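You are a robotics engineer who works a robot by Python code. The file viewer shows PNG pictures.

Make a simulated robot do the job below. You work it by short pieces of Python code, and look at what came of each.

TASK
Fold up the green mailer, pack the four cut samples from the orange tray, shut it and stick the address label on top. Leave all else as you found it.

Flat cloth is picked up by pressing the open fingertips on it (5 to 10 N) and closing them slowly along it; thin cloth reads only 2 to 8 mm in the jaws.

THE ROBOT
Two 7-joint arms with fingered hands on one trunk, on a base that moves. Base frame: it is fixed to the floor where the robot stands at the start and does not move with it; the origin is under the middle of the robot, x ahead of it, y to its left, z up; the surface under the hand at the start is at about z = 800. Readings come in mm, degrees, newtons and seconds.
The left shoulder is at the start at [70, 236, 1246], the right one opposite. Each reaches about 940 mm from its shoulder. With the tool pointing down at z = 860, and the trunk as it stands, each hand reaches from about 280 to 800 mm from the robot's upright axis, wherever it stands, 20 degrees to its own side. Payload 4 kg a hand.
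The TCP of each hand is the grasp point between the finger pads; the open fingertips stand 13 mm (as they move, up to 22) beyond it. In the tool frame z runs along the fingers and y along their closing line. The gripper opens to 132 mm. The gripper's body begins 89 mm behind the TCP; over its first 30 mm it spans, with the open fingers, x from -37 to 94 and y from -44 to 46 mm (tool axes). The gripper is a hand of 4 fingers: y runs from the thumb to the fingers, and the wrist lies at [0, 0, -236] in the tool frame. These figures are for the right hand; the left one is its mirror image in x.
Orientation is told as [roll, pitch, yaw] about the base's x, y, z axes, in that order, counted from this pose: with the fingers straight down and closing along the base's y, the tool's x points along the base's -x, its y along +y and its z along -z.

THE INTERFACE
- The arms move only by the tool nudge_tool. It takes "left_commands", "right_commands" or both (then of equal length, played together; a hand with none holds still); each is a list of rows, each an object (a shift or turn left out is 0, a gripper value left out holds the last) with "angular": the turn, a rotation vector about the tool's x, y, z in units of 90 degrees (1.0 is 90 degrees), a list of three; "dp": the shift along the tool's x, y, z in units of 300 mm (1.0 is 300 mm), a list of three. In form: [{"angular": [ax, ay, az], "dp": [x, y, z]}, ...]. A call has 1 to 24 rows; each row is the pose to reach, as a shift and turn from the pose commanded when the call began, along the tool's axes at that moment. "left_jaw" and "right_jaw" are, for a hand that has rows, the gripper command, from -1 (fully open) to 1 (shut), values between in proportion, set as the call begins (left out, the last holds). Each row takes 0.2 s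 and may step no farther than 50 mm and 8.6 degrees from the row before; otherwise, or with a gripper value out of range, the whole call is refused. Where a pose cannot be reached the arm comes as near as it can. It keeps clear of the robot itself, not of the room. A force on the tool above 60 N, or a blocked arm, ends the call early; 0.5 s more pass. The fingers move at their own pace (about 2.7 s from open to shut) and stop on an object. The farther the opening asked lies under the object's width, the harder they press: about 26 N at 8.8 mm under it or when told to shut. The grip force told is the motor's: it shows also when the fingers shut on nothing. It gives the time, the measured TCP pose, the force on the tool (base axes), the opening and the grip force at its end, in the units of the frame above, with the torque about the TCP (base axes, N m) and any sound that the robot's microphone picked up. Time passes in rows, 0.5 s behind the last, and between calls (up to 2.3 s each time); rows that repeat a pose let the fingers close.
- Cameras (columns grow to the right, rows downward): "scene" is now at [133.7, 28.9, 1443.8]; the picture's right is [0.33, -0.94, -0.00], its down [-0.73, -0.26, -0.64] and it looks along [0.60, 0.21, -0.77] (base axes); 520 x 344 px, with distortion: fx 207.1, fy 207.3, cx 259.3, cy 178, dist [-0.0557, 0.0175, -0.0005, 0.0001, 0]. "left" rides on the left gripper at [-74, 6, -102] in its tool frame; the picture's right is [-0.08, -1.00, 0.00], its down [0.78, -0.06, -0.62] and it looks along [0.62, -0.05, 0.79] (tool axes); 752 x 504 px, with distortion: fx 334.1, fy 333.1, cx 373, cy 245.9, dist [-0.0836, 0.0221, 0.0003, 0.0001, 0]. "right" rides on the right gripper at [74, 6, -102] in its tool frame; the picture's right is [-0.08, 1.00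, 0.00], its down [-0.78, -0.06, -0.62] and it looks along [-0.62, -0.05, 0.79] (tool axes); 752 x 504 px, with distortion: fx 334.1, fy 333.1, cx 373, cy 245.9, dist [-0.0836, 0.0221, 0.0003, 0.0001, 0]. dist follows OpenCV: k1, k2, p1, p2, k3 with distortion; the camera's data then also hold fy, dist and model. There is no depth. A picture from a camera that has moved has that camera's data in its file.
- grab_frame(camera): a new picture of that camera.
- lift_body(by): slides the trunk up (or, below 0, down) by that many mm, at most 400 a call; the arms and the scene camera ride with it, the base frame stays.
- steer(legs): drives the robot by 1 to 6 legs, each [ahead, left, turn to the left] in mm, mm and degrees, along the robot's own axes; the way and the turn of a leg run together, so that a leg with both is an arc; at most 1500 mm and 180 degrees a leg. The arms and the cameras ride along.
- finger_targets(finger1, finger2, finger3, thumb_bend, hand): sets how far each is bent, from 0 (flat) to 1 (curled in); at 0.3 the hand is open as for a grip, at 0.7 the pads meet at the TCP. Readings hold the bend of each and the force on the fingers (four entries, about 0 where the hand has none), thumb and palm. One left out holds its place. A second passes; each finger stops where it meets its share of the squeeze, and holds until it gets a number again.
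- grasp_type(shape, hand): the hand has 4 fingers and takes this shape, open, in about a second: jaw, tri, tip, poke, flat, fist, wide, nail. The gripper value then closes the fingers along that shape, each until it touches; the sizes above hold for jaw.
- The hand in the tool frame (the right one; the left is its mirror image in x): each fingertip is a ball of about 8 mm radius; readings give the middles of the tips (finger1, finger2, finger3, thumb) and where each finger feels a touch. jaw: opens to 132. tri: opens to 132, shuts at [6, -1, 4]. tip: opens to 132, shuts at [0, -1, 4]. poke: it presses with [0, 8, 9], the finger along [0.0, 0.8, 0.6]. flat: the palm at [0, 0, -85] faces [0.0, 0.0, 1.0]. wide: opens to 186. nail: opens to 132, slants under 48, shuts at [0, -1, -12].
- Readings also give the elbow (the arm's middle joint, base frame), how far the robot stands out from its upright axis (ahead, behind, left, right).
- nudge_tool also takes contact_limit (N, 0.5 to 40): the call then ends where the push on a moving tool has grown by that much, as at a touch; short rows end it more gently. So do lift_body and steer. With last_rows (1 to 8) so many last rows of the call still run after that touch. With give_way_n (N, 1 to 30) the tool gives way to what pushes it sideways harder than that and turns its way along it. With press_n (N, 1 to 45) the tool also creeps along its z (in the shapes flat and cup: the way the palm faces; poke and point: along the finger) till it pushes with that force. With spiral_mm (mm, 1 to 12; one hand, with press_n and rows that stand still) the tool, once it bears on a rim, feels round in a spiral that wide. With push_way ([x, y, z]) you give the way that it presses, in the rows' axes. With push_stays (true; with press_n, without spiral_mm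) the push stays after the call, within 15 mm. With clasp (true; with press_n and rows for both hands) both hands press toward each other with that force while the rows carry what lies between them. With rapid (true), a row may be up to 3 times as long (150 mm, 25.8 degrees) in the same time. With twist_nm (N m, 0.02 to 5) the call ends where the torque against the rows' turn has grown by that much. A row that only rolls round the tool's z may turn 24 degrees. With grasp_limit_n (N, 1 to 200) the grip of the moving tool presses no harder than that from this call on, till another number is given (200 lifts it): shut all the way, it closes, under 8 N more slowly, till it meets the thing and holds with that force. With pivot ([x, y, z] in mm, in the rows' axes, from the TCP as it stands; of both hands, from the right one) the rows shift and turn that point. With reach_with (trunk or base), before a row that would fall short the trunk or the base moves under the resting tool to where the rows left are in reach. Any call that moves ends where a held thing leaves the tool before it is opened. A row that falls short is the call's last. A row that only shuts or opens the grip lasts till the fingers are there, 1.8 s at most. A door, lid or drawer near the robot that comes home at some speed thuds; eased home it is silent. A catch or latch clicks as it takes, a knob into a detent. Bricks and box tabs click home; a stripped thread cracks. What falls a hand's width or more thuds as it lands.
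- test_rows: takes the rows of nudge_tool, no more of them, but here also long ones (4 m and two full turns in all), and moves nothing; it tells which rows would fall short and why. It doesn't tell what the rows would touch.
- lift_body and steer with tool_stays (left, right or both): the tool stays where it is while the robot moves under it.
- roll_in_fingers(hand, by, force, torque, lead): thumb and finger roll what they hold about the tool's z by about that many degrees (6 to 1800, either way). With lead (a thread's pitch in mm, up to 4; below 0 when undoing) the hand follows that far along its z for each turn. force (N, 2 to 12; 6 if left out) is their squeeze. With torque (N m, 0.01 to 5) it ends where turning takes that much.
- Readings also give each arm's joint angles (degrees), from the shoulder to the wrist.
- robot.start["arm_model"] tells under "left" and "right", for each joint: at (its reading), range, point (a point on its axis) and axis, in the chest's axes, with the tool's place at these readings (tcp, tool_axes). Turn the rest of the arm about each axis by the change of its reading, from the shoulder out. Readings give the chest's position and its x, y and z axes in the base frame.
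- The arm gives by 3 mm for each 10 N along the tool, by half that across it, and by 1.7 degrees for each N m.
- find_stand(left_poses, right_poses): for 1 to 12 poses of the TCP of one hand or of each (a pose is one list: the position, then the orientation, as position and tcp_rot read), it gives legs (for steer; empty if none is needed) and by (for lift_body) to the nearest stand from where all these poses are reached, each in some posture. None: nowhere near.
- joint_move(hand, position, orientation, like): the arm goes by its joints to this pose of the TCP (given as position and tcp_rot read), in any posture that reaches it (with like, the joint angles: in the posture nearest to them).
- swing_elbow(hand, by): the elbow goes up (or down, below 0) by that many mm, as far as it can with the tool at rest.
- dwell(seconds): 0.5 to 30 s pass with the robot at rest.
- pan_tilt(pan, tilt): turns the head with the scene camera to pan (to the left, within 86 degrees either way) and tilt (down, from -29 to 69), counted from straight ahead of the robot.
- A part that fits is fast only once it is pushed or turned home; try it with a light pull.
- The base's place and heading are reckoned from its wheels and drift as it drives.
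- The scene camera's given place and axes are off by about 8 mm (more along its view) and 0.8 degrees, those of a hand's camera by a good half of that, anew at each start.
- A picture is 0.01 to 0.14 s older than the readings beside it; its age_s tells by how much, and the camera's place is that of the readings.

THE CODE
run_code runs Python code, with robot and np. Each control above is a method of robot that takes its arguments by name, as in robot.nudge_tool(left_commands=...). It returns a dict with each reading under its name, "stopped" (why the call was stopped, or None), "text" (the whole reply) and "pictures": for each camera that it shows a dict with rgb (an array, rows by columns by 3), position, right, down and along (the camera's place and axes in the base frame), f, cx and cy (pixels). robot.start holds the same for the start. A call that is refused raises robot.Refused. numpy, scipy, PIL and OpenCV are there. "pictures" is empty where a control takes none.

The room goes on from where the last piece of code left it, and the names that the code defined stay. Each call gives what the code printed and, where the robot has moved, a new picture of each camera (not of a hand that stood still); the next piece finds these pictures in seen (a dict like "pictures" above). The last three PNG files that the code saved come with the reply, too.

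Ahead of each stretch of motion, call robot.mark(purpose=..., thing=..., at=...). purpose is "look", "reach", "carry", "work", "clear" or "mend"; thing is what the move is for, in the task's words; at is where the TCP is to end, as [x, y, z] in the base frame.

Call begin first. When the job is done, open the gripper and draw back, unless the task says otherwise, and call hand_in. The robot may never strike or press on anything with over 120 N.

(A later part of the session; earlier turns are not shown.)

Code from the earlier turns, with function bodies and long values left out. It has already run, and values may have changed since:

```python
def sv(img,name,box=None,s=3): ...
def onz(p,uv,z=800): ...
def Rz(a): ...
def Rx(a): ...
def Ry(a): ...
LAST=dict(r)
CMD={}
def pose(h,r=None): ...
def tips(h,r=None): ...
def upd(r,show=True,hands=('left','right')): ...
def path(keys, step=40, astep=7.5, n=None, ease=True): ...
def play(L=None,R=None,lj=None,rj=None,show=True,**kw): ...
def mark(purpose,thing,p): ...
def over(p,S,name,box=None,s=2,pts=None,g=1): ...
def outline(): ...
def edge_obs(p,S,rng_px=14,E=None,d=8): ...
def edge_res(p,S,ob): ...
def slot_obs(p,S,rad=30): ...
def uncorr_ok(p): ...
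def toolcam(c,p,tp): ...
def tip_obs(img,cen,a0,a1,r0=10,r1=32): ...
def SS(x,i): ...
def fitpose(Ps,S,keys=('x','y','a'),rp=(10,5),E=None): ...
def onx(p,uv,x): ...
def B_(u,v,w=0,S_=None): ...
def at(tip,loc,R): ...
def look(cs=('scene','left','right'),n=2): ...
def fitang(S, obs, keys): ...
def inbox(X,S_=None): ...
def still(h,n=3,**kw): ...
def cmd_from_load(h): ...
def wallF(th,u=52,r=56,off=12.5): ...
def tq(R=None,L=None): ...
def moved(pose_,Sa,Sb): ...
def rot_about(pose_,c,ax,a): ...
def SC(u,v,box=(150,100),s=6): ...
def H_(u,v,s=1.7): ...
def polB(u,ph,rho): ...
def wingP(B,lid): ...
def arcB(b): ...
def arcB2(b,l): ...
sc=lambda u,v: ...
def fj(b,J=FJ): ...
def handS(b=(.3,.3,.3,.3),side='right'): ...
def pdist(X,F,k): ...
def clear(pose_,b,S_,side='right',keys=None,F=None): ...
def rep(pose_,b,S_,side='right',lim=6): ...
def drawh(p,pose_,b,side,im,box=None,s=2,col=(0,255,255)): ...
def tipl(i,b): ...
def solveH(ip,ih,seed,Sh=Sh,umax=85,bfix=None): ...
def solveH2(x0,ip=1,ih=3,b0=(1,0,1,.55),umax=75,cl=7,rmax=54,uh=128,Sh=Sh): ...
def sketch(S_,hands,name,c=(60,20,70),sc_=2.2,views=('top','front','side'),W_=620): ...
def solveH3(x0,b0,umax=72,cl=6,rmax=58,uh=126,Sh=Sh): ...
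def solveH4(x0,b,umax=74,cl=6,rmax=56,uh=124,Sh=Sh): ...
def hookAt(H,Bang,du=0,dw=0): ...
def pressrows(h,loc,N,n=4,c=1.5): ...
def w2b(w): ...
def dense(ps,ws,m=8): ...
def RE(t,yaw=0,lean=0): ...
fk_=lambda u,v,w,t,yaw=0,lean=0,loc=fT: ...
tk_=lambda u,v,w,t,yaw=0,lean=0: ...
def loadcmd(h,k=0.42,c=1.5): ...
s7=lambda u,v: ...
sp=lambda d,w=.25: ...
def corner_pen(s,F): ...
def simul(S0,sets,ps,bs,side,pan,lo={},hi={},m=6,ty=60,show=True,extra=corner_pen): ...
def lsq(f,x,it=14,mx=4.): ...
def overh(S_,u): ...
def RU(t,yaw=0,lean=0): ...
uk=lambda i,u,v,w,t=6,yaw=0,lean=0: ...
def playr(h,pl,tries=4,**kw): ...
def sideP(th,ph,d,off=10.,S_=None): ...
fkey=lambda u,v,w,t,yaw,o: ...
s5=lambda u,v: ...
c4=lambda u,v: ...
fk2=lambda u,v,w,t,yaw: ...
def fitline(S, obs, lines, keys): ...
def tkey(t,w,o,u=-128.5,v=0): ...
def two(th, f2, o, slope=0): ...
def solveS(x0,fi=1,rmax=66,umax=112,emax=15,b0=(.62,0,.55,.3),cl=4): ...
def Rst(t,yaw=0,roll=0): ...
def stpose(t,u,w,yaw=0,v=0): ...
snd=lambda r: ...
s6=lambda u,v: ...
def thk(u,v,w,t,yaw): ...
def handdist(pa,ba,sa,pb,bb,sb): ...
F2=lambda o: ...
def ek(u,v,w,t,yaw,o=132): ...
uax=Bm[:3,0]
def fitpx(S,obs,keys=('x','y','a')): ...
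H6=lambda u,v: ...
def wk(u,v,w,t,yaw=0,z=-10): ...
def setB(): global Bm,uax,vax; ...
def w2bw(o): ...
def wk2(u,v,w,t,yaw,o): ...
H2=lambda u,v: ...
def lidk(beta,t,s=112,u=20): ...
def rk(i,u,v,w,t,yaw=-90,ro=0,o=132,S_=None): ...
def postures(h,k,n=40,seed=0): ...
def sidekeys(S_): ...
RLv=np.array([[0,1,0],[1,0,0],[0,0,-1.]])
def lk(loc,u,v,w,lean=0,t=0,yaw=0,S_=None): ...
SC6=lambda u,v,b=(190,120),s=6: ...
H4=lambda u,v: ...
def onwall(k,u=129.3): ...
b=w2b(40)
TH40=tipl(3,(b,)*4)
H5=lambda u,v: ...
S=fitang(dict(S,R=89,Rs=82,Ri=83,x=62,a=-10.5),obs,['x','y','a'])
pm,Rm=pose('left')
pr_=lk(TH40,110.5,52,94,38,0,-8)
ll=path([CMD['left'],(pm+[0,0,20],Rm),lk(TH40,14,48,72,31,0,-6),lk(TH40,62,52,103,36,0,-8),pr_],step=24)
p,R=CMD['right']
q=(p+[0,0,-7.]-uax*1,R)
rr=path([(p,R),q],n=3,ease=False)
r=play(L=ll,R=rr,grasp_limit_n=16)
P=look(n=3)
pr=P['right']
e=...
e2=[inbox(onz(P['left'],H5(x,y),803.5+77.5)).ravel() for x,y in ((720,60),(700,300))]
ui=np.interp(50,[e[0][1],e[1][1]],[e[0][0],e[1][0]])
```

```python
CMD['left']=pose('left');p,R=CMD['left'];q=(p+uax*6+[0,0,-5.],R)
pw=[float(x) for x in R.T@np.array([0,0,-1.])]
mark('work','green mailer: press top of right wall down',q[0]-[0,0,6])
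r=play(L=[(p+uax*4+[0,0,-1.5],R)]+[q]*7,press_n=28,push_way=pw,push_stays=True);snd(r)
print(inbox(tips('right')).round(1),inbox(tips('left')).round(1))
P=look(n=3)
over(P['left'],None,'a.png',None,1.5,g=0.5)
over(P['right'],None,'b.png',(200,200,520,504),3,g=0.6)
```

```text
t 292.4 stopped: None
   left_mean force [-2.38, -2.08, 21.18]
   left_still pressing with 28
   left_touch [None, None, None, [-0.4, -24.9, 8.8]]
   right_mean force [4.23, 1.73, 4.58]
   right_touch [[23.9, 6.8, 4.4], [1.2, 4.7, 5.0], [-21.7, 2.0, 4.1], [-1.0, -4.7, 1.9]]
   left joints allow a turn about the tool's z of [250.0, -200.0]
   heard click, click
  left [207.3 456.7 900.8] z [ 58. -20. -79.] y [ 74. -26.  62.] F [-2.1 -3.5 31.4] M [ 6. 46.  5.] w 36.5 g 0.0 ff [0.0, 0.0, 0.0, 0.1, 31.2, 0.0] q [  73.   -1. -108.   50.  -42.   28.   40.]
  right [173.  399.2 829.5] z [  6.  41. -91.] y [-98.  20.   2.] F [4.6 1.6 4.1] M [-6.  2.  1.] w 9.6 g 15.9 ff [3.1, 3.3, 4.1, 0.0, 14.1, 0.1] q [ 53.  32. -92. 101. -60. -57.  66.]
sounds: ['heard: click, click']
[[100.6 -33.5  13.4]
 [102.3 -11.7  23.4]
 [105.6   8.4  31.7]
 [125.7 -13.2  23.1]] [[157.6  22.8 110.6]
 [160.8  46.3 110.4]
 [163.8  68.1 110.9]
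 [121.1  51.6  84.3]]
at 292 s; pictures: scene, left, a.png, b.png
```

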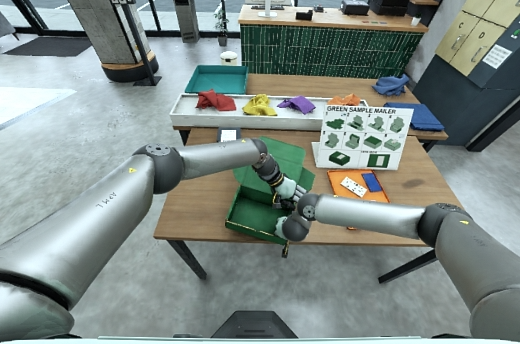

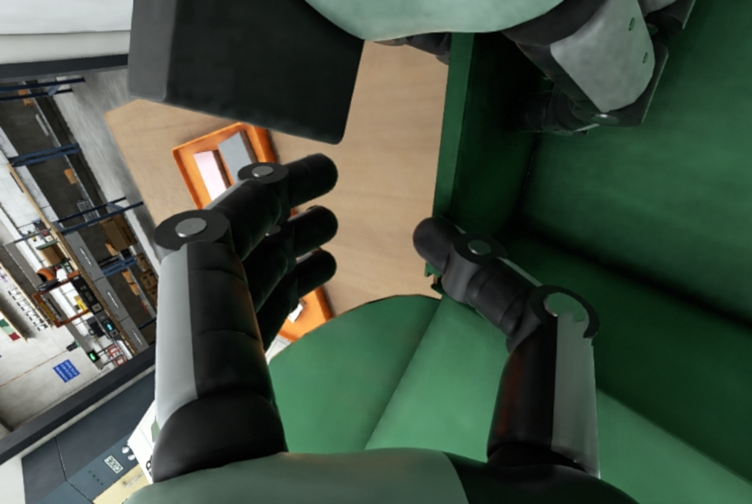

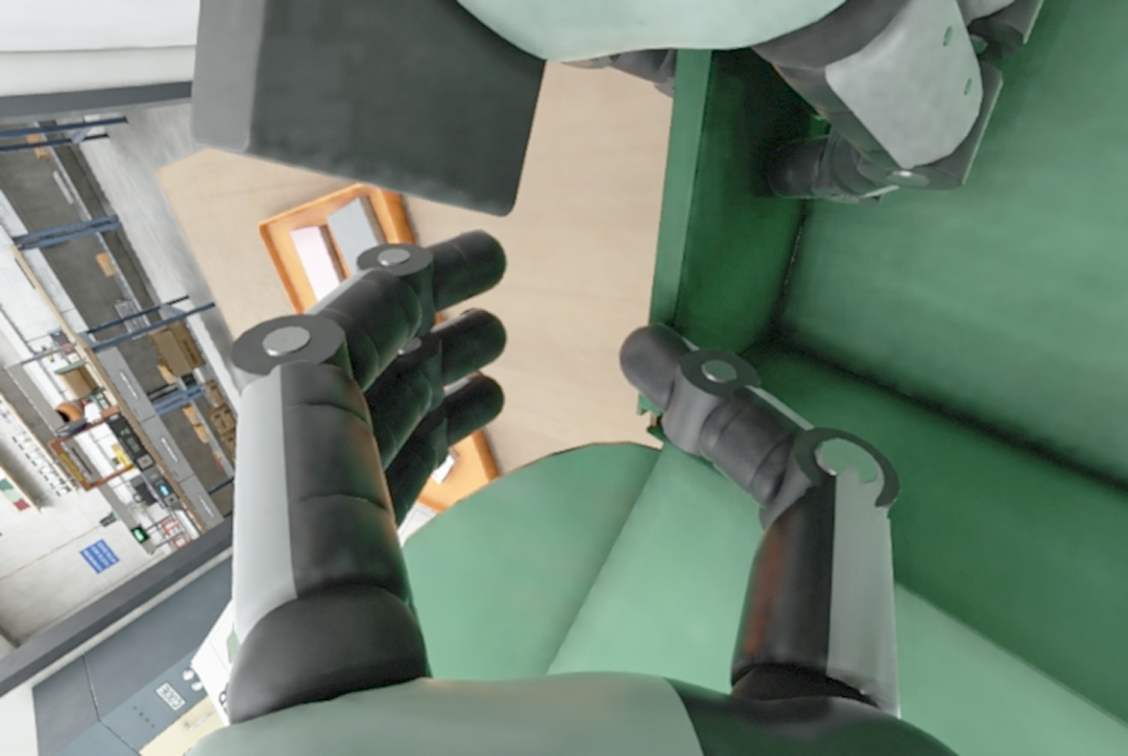

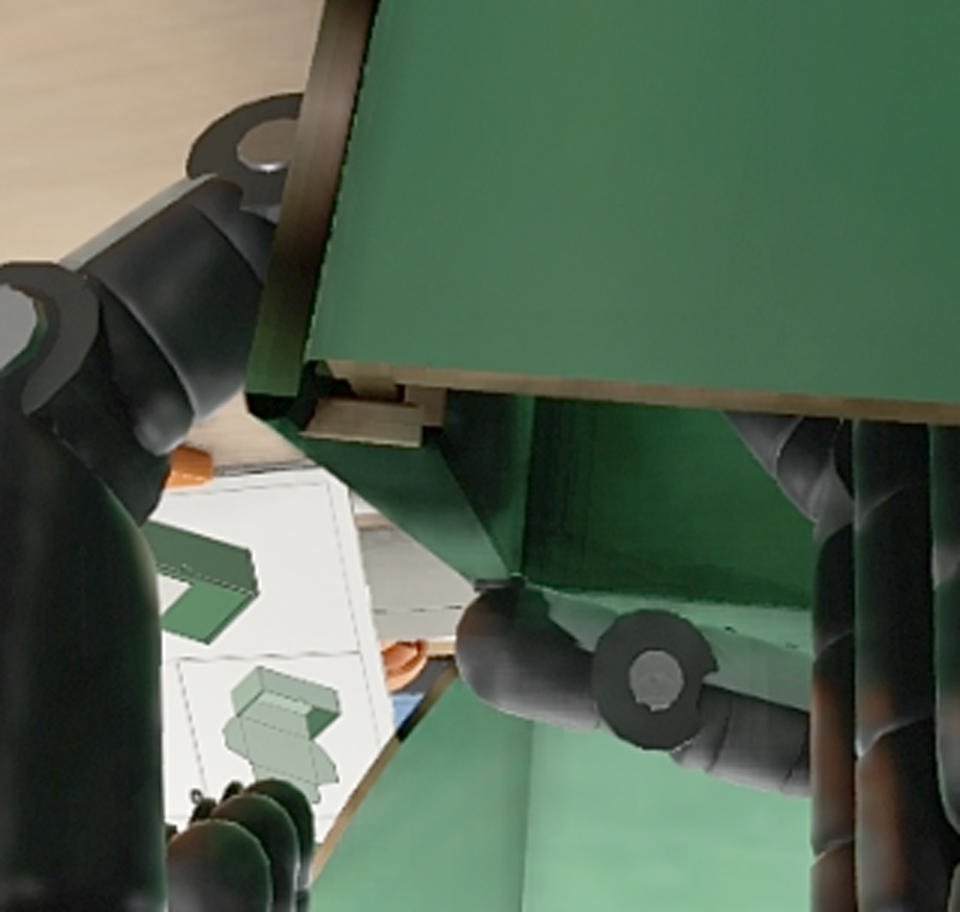

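```python
S.update(Rs=88,Ri=92,R=90)
pm,Rm=pose('left');CMD['left']=loadcmd('left')
park=(np.array([-200.,420,1000]),Rz(-5)@Ry(-20)@Rx(10)@RLv)
ll=path([CMD['left'],(pm-uax*9+[0,0,-2],Rm)],n=2,ease=False)+path([(pm-uax*9+[0,0,-2],Rm),(pm-uax*22+[0,0,22],Rm),lk(TH40,10,40,135,32,0,-4),park],step=42)
print([(rep(k,(b,)*4,S,'left',lim=6),handdist(pose('right'),(.67,)*4,'right',k,(b,)*4,'left')[0]) for k in ll]);print(tq(L=ll))
mark('clear','green mailer: top of right wall',park[0])
r=playr('left',ll);snd(r)
print(inbox(tips('right')).round(1))
P=look(('scene','right'),n=3)
over(P['scene'],S,'c.png',(190,120,360,270),6)
over(P['right'],None,'b.png',None,1.3,g=0.6)
```

```text
[('eBR/thT -5, eBR/thd 1, R/thT -2, R/thd 4, Rs/thT 0, Rs/thd 0, Ri/thT -9, Ri/thd -4', 9), ('eBR/thT 2, R/thT 5, Rs/thT -1, Rs/thd 4, Ri/thT -3, Ri/thd 3', 15), ('', 24), ('', 21), ('', 37), ('', 55), ('', 84), ('', 119), ('', 156), ('', 193), ('', 224), ('', 253), ('', 279)]
every row is in reach
t 296.1 stopped: None
   right_touch [[23.5, 7.0, 3.7], [-0.4, 4.3, 3.8], [-22.7, 3.7, 3.8], [0.3, -4.9, 2.3]]
   left joints allow a turn about the tool's z of [220.0, -130.0]
  left [-206.7  420.3 1003. ] z [ 34.  14. -93.] y [94. -8. 33.] F [-0.2 -0.3  0.3] M [-3.  3. -3.] w 40.5 g 0.1 ff [0.0, 0.1, 0.0, 0.1, 0.1, 0.1] q [  91.   64. -107.  110.  -55.    3.   42.]
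  right [170.3 399.2 829.5] z [  6.  41. -91.] y [-98.  19.   2.] F [ 0.5 -0.1  4.1] M [-1. -1.  4.] w 9.4 g 16.5 ff [3.1, 3.4, 6.3, 0.0, 13.0, 0.0] q [ 54.  32. -93. 101. -61. -57.  68.]
sounds: []
[[ 98.1 -34.   13.4]
 [ 99.6 -12.5  21.6]
 [102.4   8.5  31.6]
 [122.2 -13.4  24.4]]
at 296 s; pictures: scene, right, left, c.png, b.png
```

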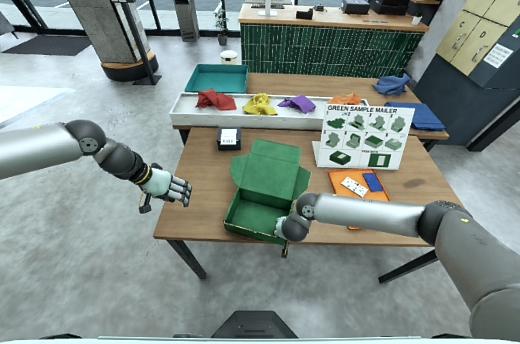

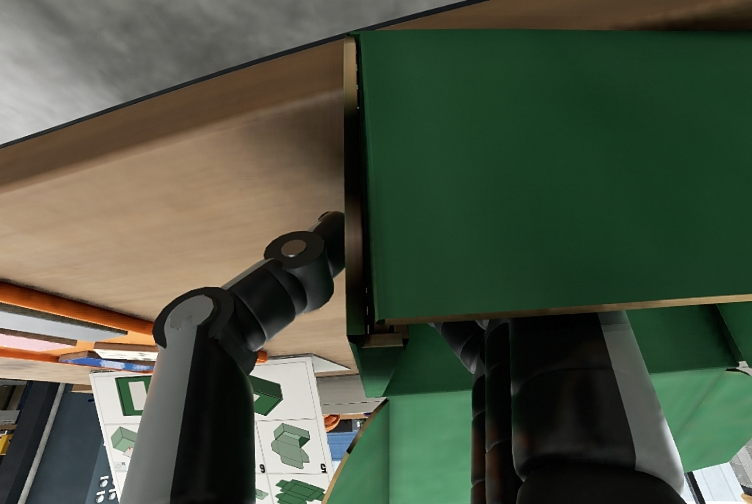

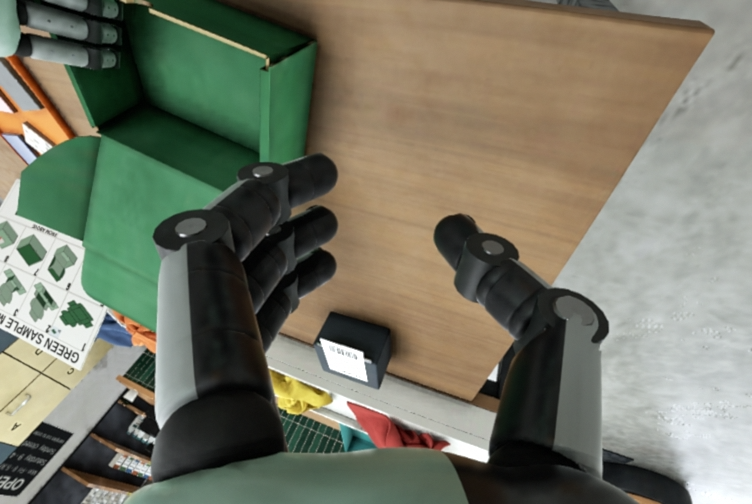

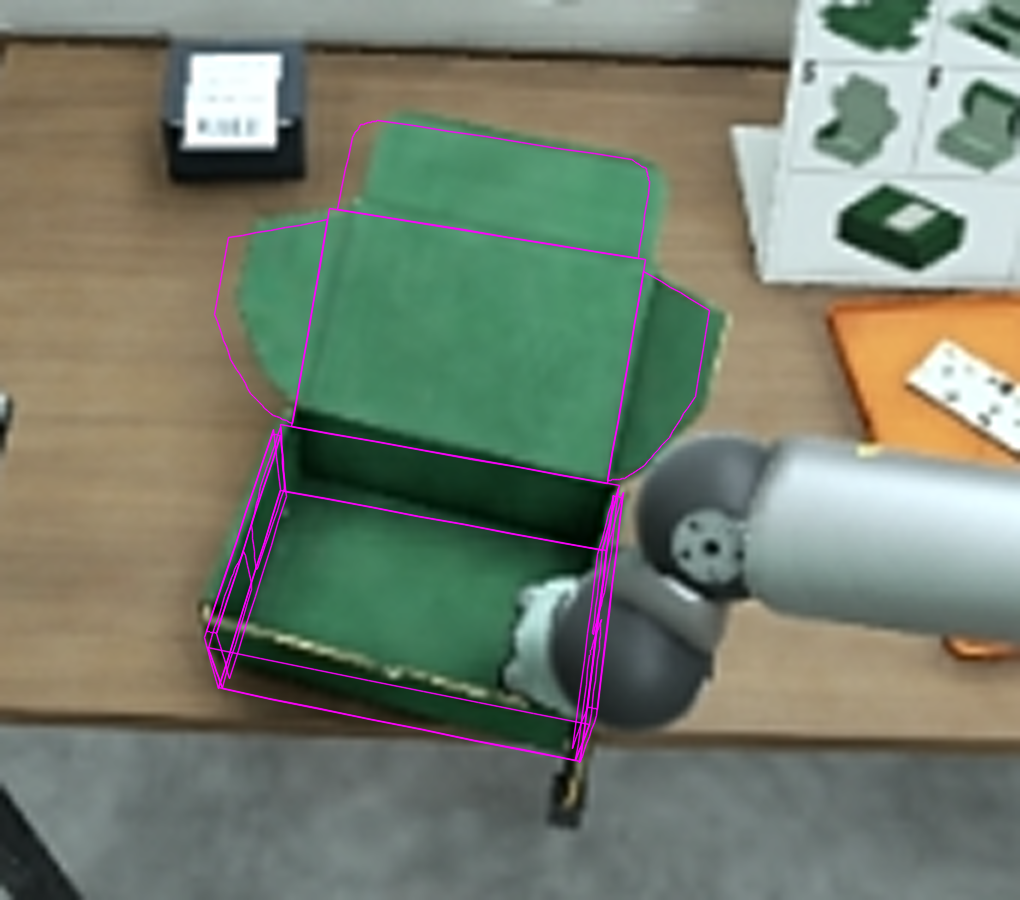

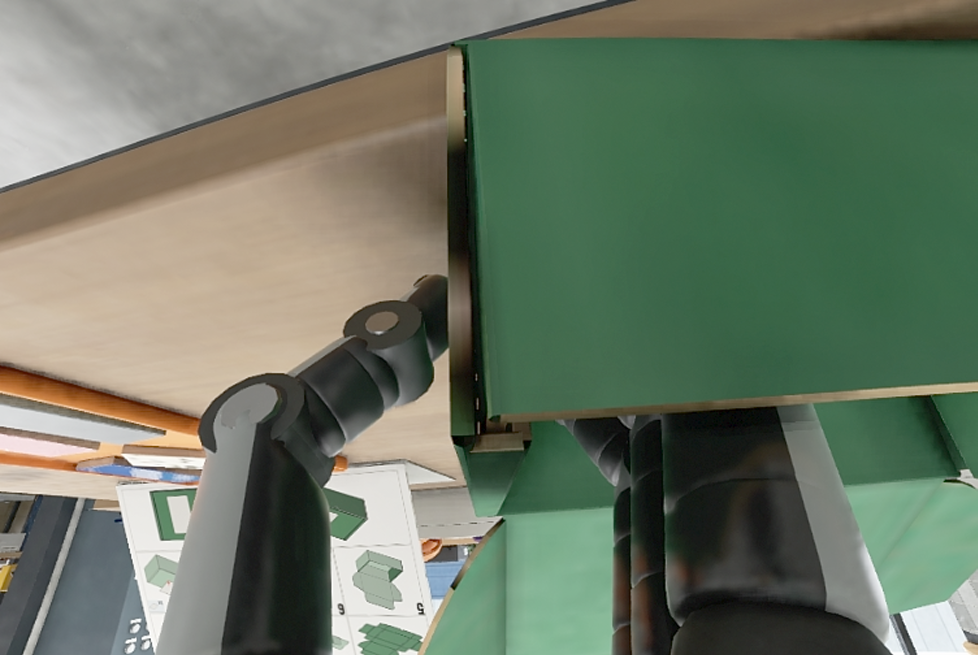

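```python
P=look(n=3)
print(LAST['time'],S)
print('right',pose('right')[0],CMD['right'][0],'left',pose('left')[0],CMD['left'][0])
over(P['scene'],None,'c.png',(190,120,360,270),6)
over(P['left'],None,'a.png',(0,0,420,340),2.6,g=0.7)
```

```text
296.1 {'x': 64.1, 'y': 435.2, 'a': -11.3, 'z': 803.5, 'F': 86, 'B': 85, 'lid': -48, 'wR': 52, 'tuck': -10, 'eBR': 90, 'eFL': 90, 'eBL': 90, 'L': 90, 'Ls': 88, 'Li': 92, 'eFR': 90, 'R': 90, 'Rs': 88, 'Ri': 92}
right [170.3 399.2 829.5] [172.3 398.  825.9] left [-206.7  420.3 1003. ] [-200.  420. 1000.]
at 296 s; pictures: c.png, a.png
```

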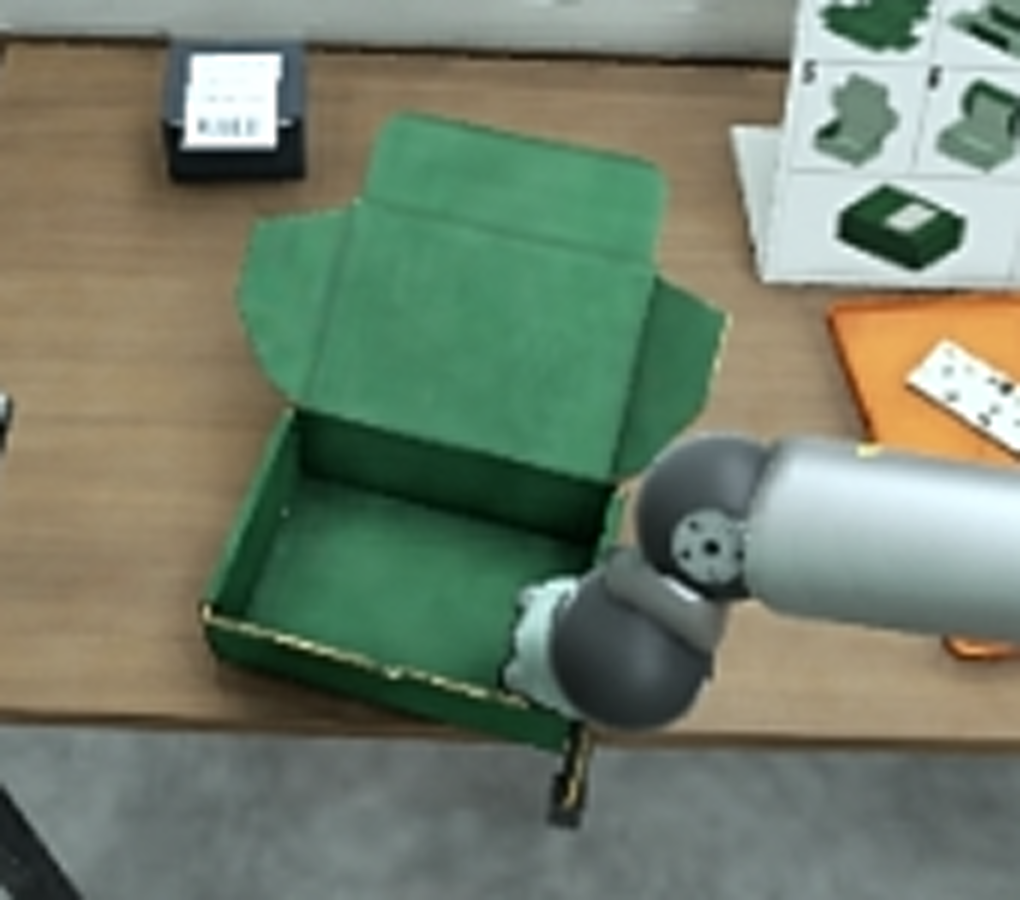

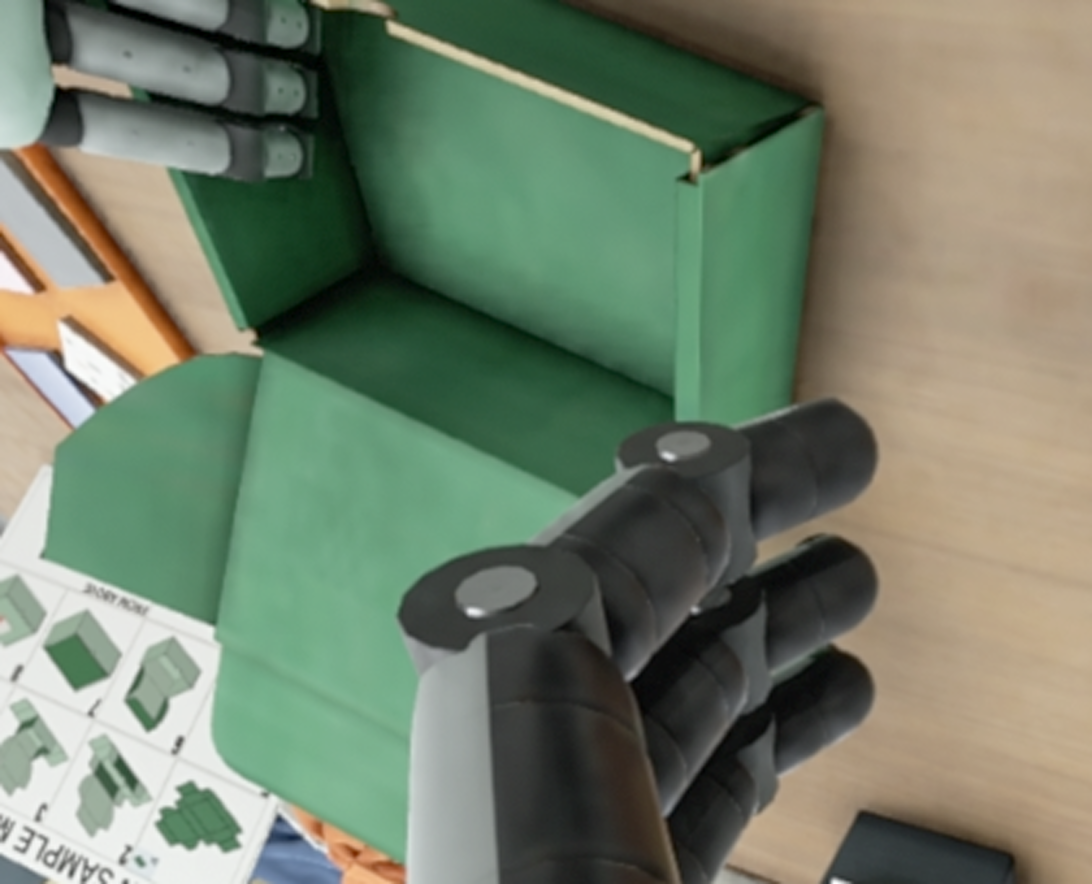

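```python
pl_=P['left'];ps=P['scene'];H26=lambda u,v:(np.array([u,v])+.5)/2.6-.5
obs=[(pl_,'base',(-120,-78),H26(822,108)),(pl_,'F',(-116,-151),H26(695,150)),(pl_,'lid',(108,153),H26(265,352)),(pl_,'base',(112,77),H26(378,272)),(pl_,'lid',(108,304),H26(219,640)),
     (ps,'F',(-116,-151),SC6(205,612)),(ps,'lid',(-108,304),SC6(358,200)),(ps,'lid',(108,304),SC6(655,270)),(ps,'B',(-116,153),SC6(293,408))]
S=fitang(dict(S,a=-15,x=63,y=443),obs,['x','y','a','lid','F']);setB()
print(inbox(tips('right')).round(1))
Sg=dict(S,x=95,y=540,a=0)
pm,Rm=pose('right');loc=inbox(pm)
q=(B_(*loc,Sg)+[0,0,0.5],Rz(Sg['a']-S['a']+1)@Rm)
p0=CMD['right']
pl=path([p0,(pm+[2,8,0.5],Rz(1)@Rm),q],step=16)
print(q[0],len(pl),tq(R=pl))
```

```text
{'x': 63.5, 'y': 447.9, 'a': -15.6, 'lid': -52.5, 'F': 85.2} [ 0.8 -0.2 -0.5  0.1 -1.1  0.6  0.5 -1.3  0.4  0.7 -0.3  0.4 -0.1 -1.   1.2 -1.6 -0.  -1.2]
[[104.4 -38.6  13.4]
 [104.3 -17.1  21.6]
 [105.5   4.1  31.6]
 [126.9 -16.3  24.4]]
[211.  521.8 830. ] 9 every row is in reach
at 296 s; pictures: scene
```

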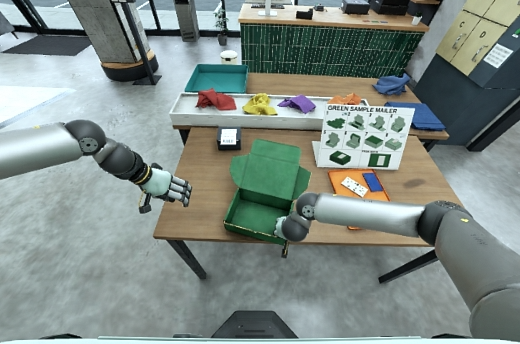

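```python
q=(q[0],Rz(11)@Rm)
pl=path([p0,(pm+[2,8,0.5],Rz(0.7)@Rm),q],step=18)
mark('carry','green mailer: onto the table',q[0])
r=playr('right',pl);snd(r)
p,R=CMD['right']
mark('clear','green mailer: right wall',p)
r=play(R=[(p,R)]*4,rj=1-2*52/186);snd(r)
P=look(n=3)
over(P['scene'],Sg,'c.png',(190,110,360,260),6)
over(P['left'],Sg,'a.png',(0,0,460,460),2.2,g=0.7)
print(inbox(tips('right'),Sg).round(1))
```

```text
t 298.8 stopped: None
   right_touch [[23.4, 5.6, 3.6], [0.1, 4.9, 4.6], [-23.1, 3.7, 2.9], [0.0, -6.3, 3.1]]
   right joints allow a turn about the tool's z of [280.0, -240.0]
  left [-206.6  420.6 1002.8] z [ 34.  13. -93.] y [94. -8. 33.] F [0.3 0.3 0.1] M [-2. -2.  2.] w 40.5 g 0.0 ff [0.1, 0.0, 0.0, 0.0, 0.0, 0.0] q [  91.   64. -107.  111.  -55.    3.   42.]
  right [211.5 521.2 830.9] z [ -2.  41. -91.] y [-100.    0.    2.] F [0.  0.2 0.3] M [-4. -6.  4.] w 9.8 g 16.1 ff [3.2, 2.8, 5.4, 0.0, 11.4, 0.0] q [ 62.  33. -96.  84. -45. -37.  38.]
sounds: []
t 301.0 stopped: None
   left_mean force [0.21, 0.12, 0.18]
   right_mean force [-0.08, -0.14, -0.21]
   right joints allow a turn about the tool's z of [280.0, -240.0]
  left [-206.5  420.4 1002.8] z [ 34.  13. -93.] y [94. -8. 33.] F [-0.4 -0.1  0.8] M [2. 2. 3.] w 40.5 g 0.0 ff [0.0, 0.0, 0.0, 0.1, 0.0, 0.0] q [  91.   64. -107.  111.  -55.    3.   42.]
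  right [211.4 521.2 831. ] z [ -2.  41. -91.] y [-100.    0.    2.] F [-0.6 -0.1 -0.1] M [-5. -1. -1.] w 51.9 g 0.1 ff [0.0, 0.0, 0.0, 0.0, 0.1, 0.1] q [ 62.  33. -96.  84. -45. -37.  38.]
sounds: []
[[ 82.1 -36.9  14.8]
 [ 82.7 -17.   24.1]
 [ 82.7   3.4  33.3]
 [151.5 -17.7  24.3]]
at 301 s; pictures: scene, right, c.png, a.png
```

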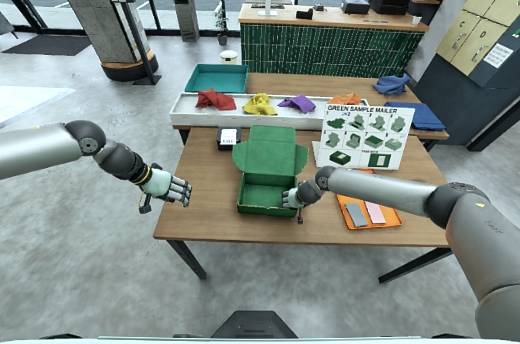

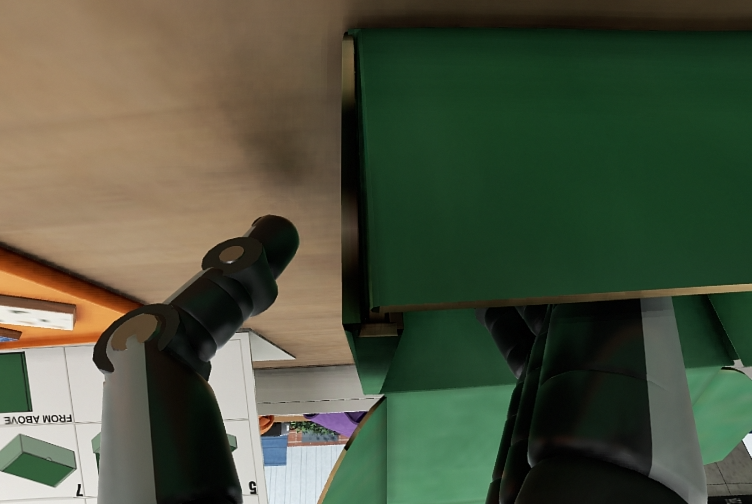

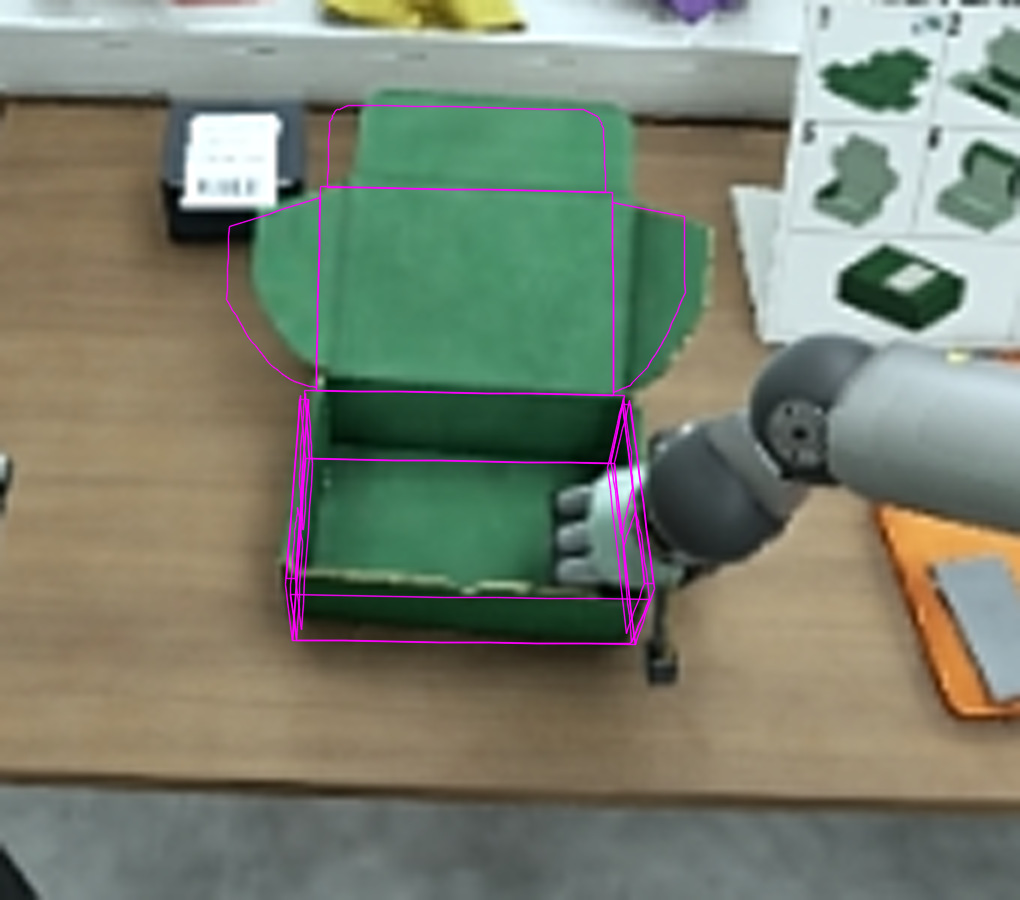

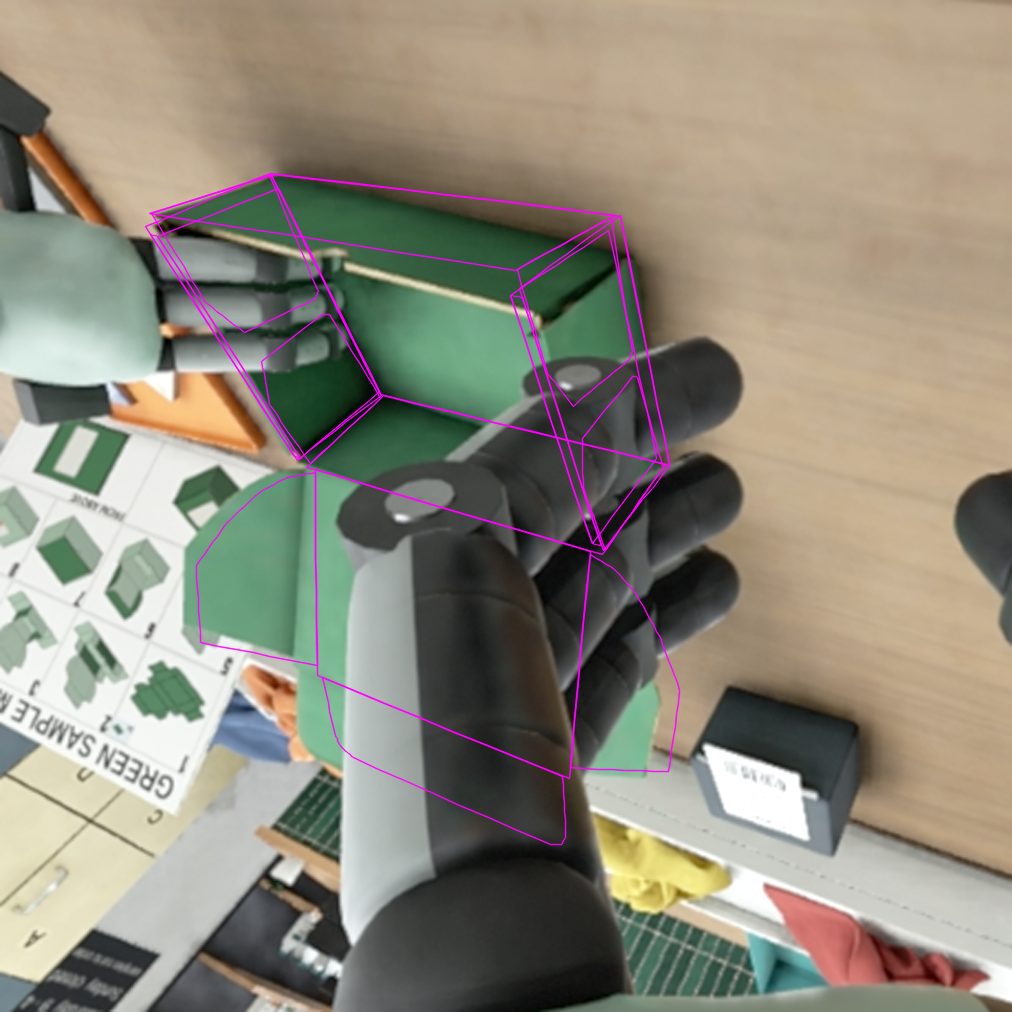

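```python
S=dict(Sg,x=96,y=549,a=-4.3);setB()
CMD['right']=pose('right');p,R=CMD['right']
RV=lambda yaw: Rst(0,-90+yaw)   # right hand vertical, fingers on the left, camera toward the robot
up=(p+[3,-8,82],R)
over_=(np.array([478.,300,965]),RV(5))
pl=path([(p,R),(p+[1,-3,40],R),up,(p+[90,-70,125],Rst(16,-89)),over_],step=42)
print([rep(k,(.53,)*4,S,lim=6) for k in pl],tq(R=pl))
mark('reach','grey sample',over_[0]+[0,170,0])
r=playr('right',pl,rj=1-2*76/186)
P=look(('scene',),2);sv(P['scene'],'a.png',None,2)
print(LAST['robot x, y, heading'],LAST['stands out'])
```

```text
['', '', '', '', '', '', '', '', '', '', '', ''] every row is in reach
t 303.9 stopped: None
   right joints allow a turn about the tool's z of [140.0, -200.0]
  left [-203.4  419.4 1004.1] z [ 34.  13. -93.] y [94. -9. 33.] F [ 0.7 -0.2  0.5] M [ 0.  1. -1.] w 40.5 g 0.0 ff [0.0, 0.1, 0.1, 0.1, 0.1, 0.0] q [  91.   64. -107.  110.  -55.    3.   42.]
  right [480.6 298.9 958.7] z [  -1.    0. -100.] y [-100.   -8.    1.] F [ 0.8 -0.5  0.4] M [-3. -2.  1.] w 74.7 g 0.0 ff [0.0, 0.0, 0.0, 0.0, 0.0, 0.1] q [ 69.  81. -87. 115. -74. -10.  28.]
[923.1, -805.5, 97.0] [537.0, 288.0, 610.0, 645.0]
at 304 s; pictures: scene, right, a.png
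```

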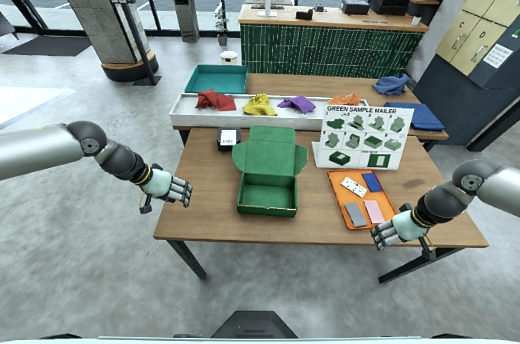

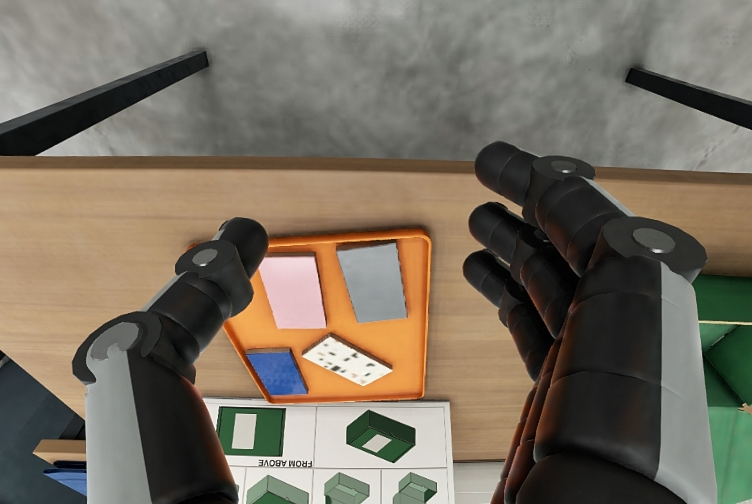

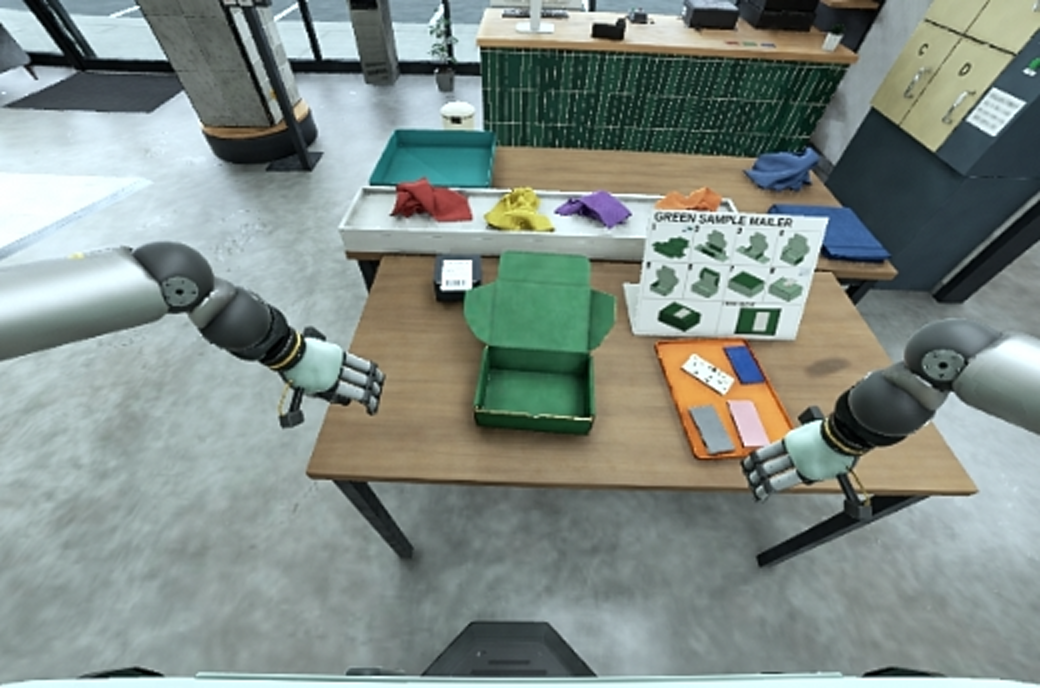

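```python
PA0=look(n=4)
mark('reach','grey sample',pose('right')[0]+[0,170,0])
r=robot.steer(legs=[[170,0,0]]);upd(r);snd(r)
print(r['robot x, y, heading'])
CMD['right']=pose('right');CMD['left']=pose('left')
P=look(n=4)
over(P['scene'],S,'c.png',(180,130,460,330),4)
over(P['right'],None,'a.png',None,1.6)
over(PA0['right'],None,'b.png',(200,210,450,420),4.5)
```

```text
t 306.1 stopped: None
  left [-202.6  593.3 1002.9] z [ 33.  14. -93.] y [94. -8. 33.] F [-0.1 -0.9  0.7] M [-3.  1.  3.] w 40.5 g 0.1 ff [0.0, 0.0, 0.1, 0.1, 0.0, 0.0] q [  91.   64. -107.  110.  -55.    3.   42.]
  right [480.1 473.9 960.1] z [  -1.    0. -100.] y [-100.   -8.    1.] F [-0.4  0.  -0.2] M [0. 2. 0.] w 74.7 g 0.1 ff [0.0, 0.0, 0.0, 0.0, 0.1, 0.0] q [ 69.  81. -87. 115. -74. -10.  28.]
sounds: []
[900.0, -632.1, 97.4]
at 306 s; pictures: scene, right, left, c.png, a.png, b.png
```

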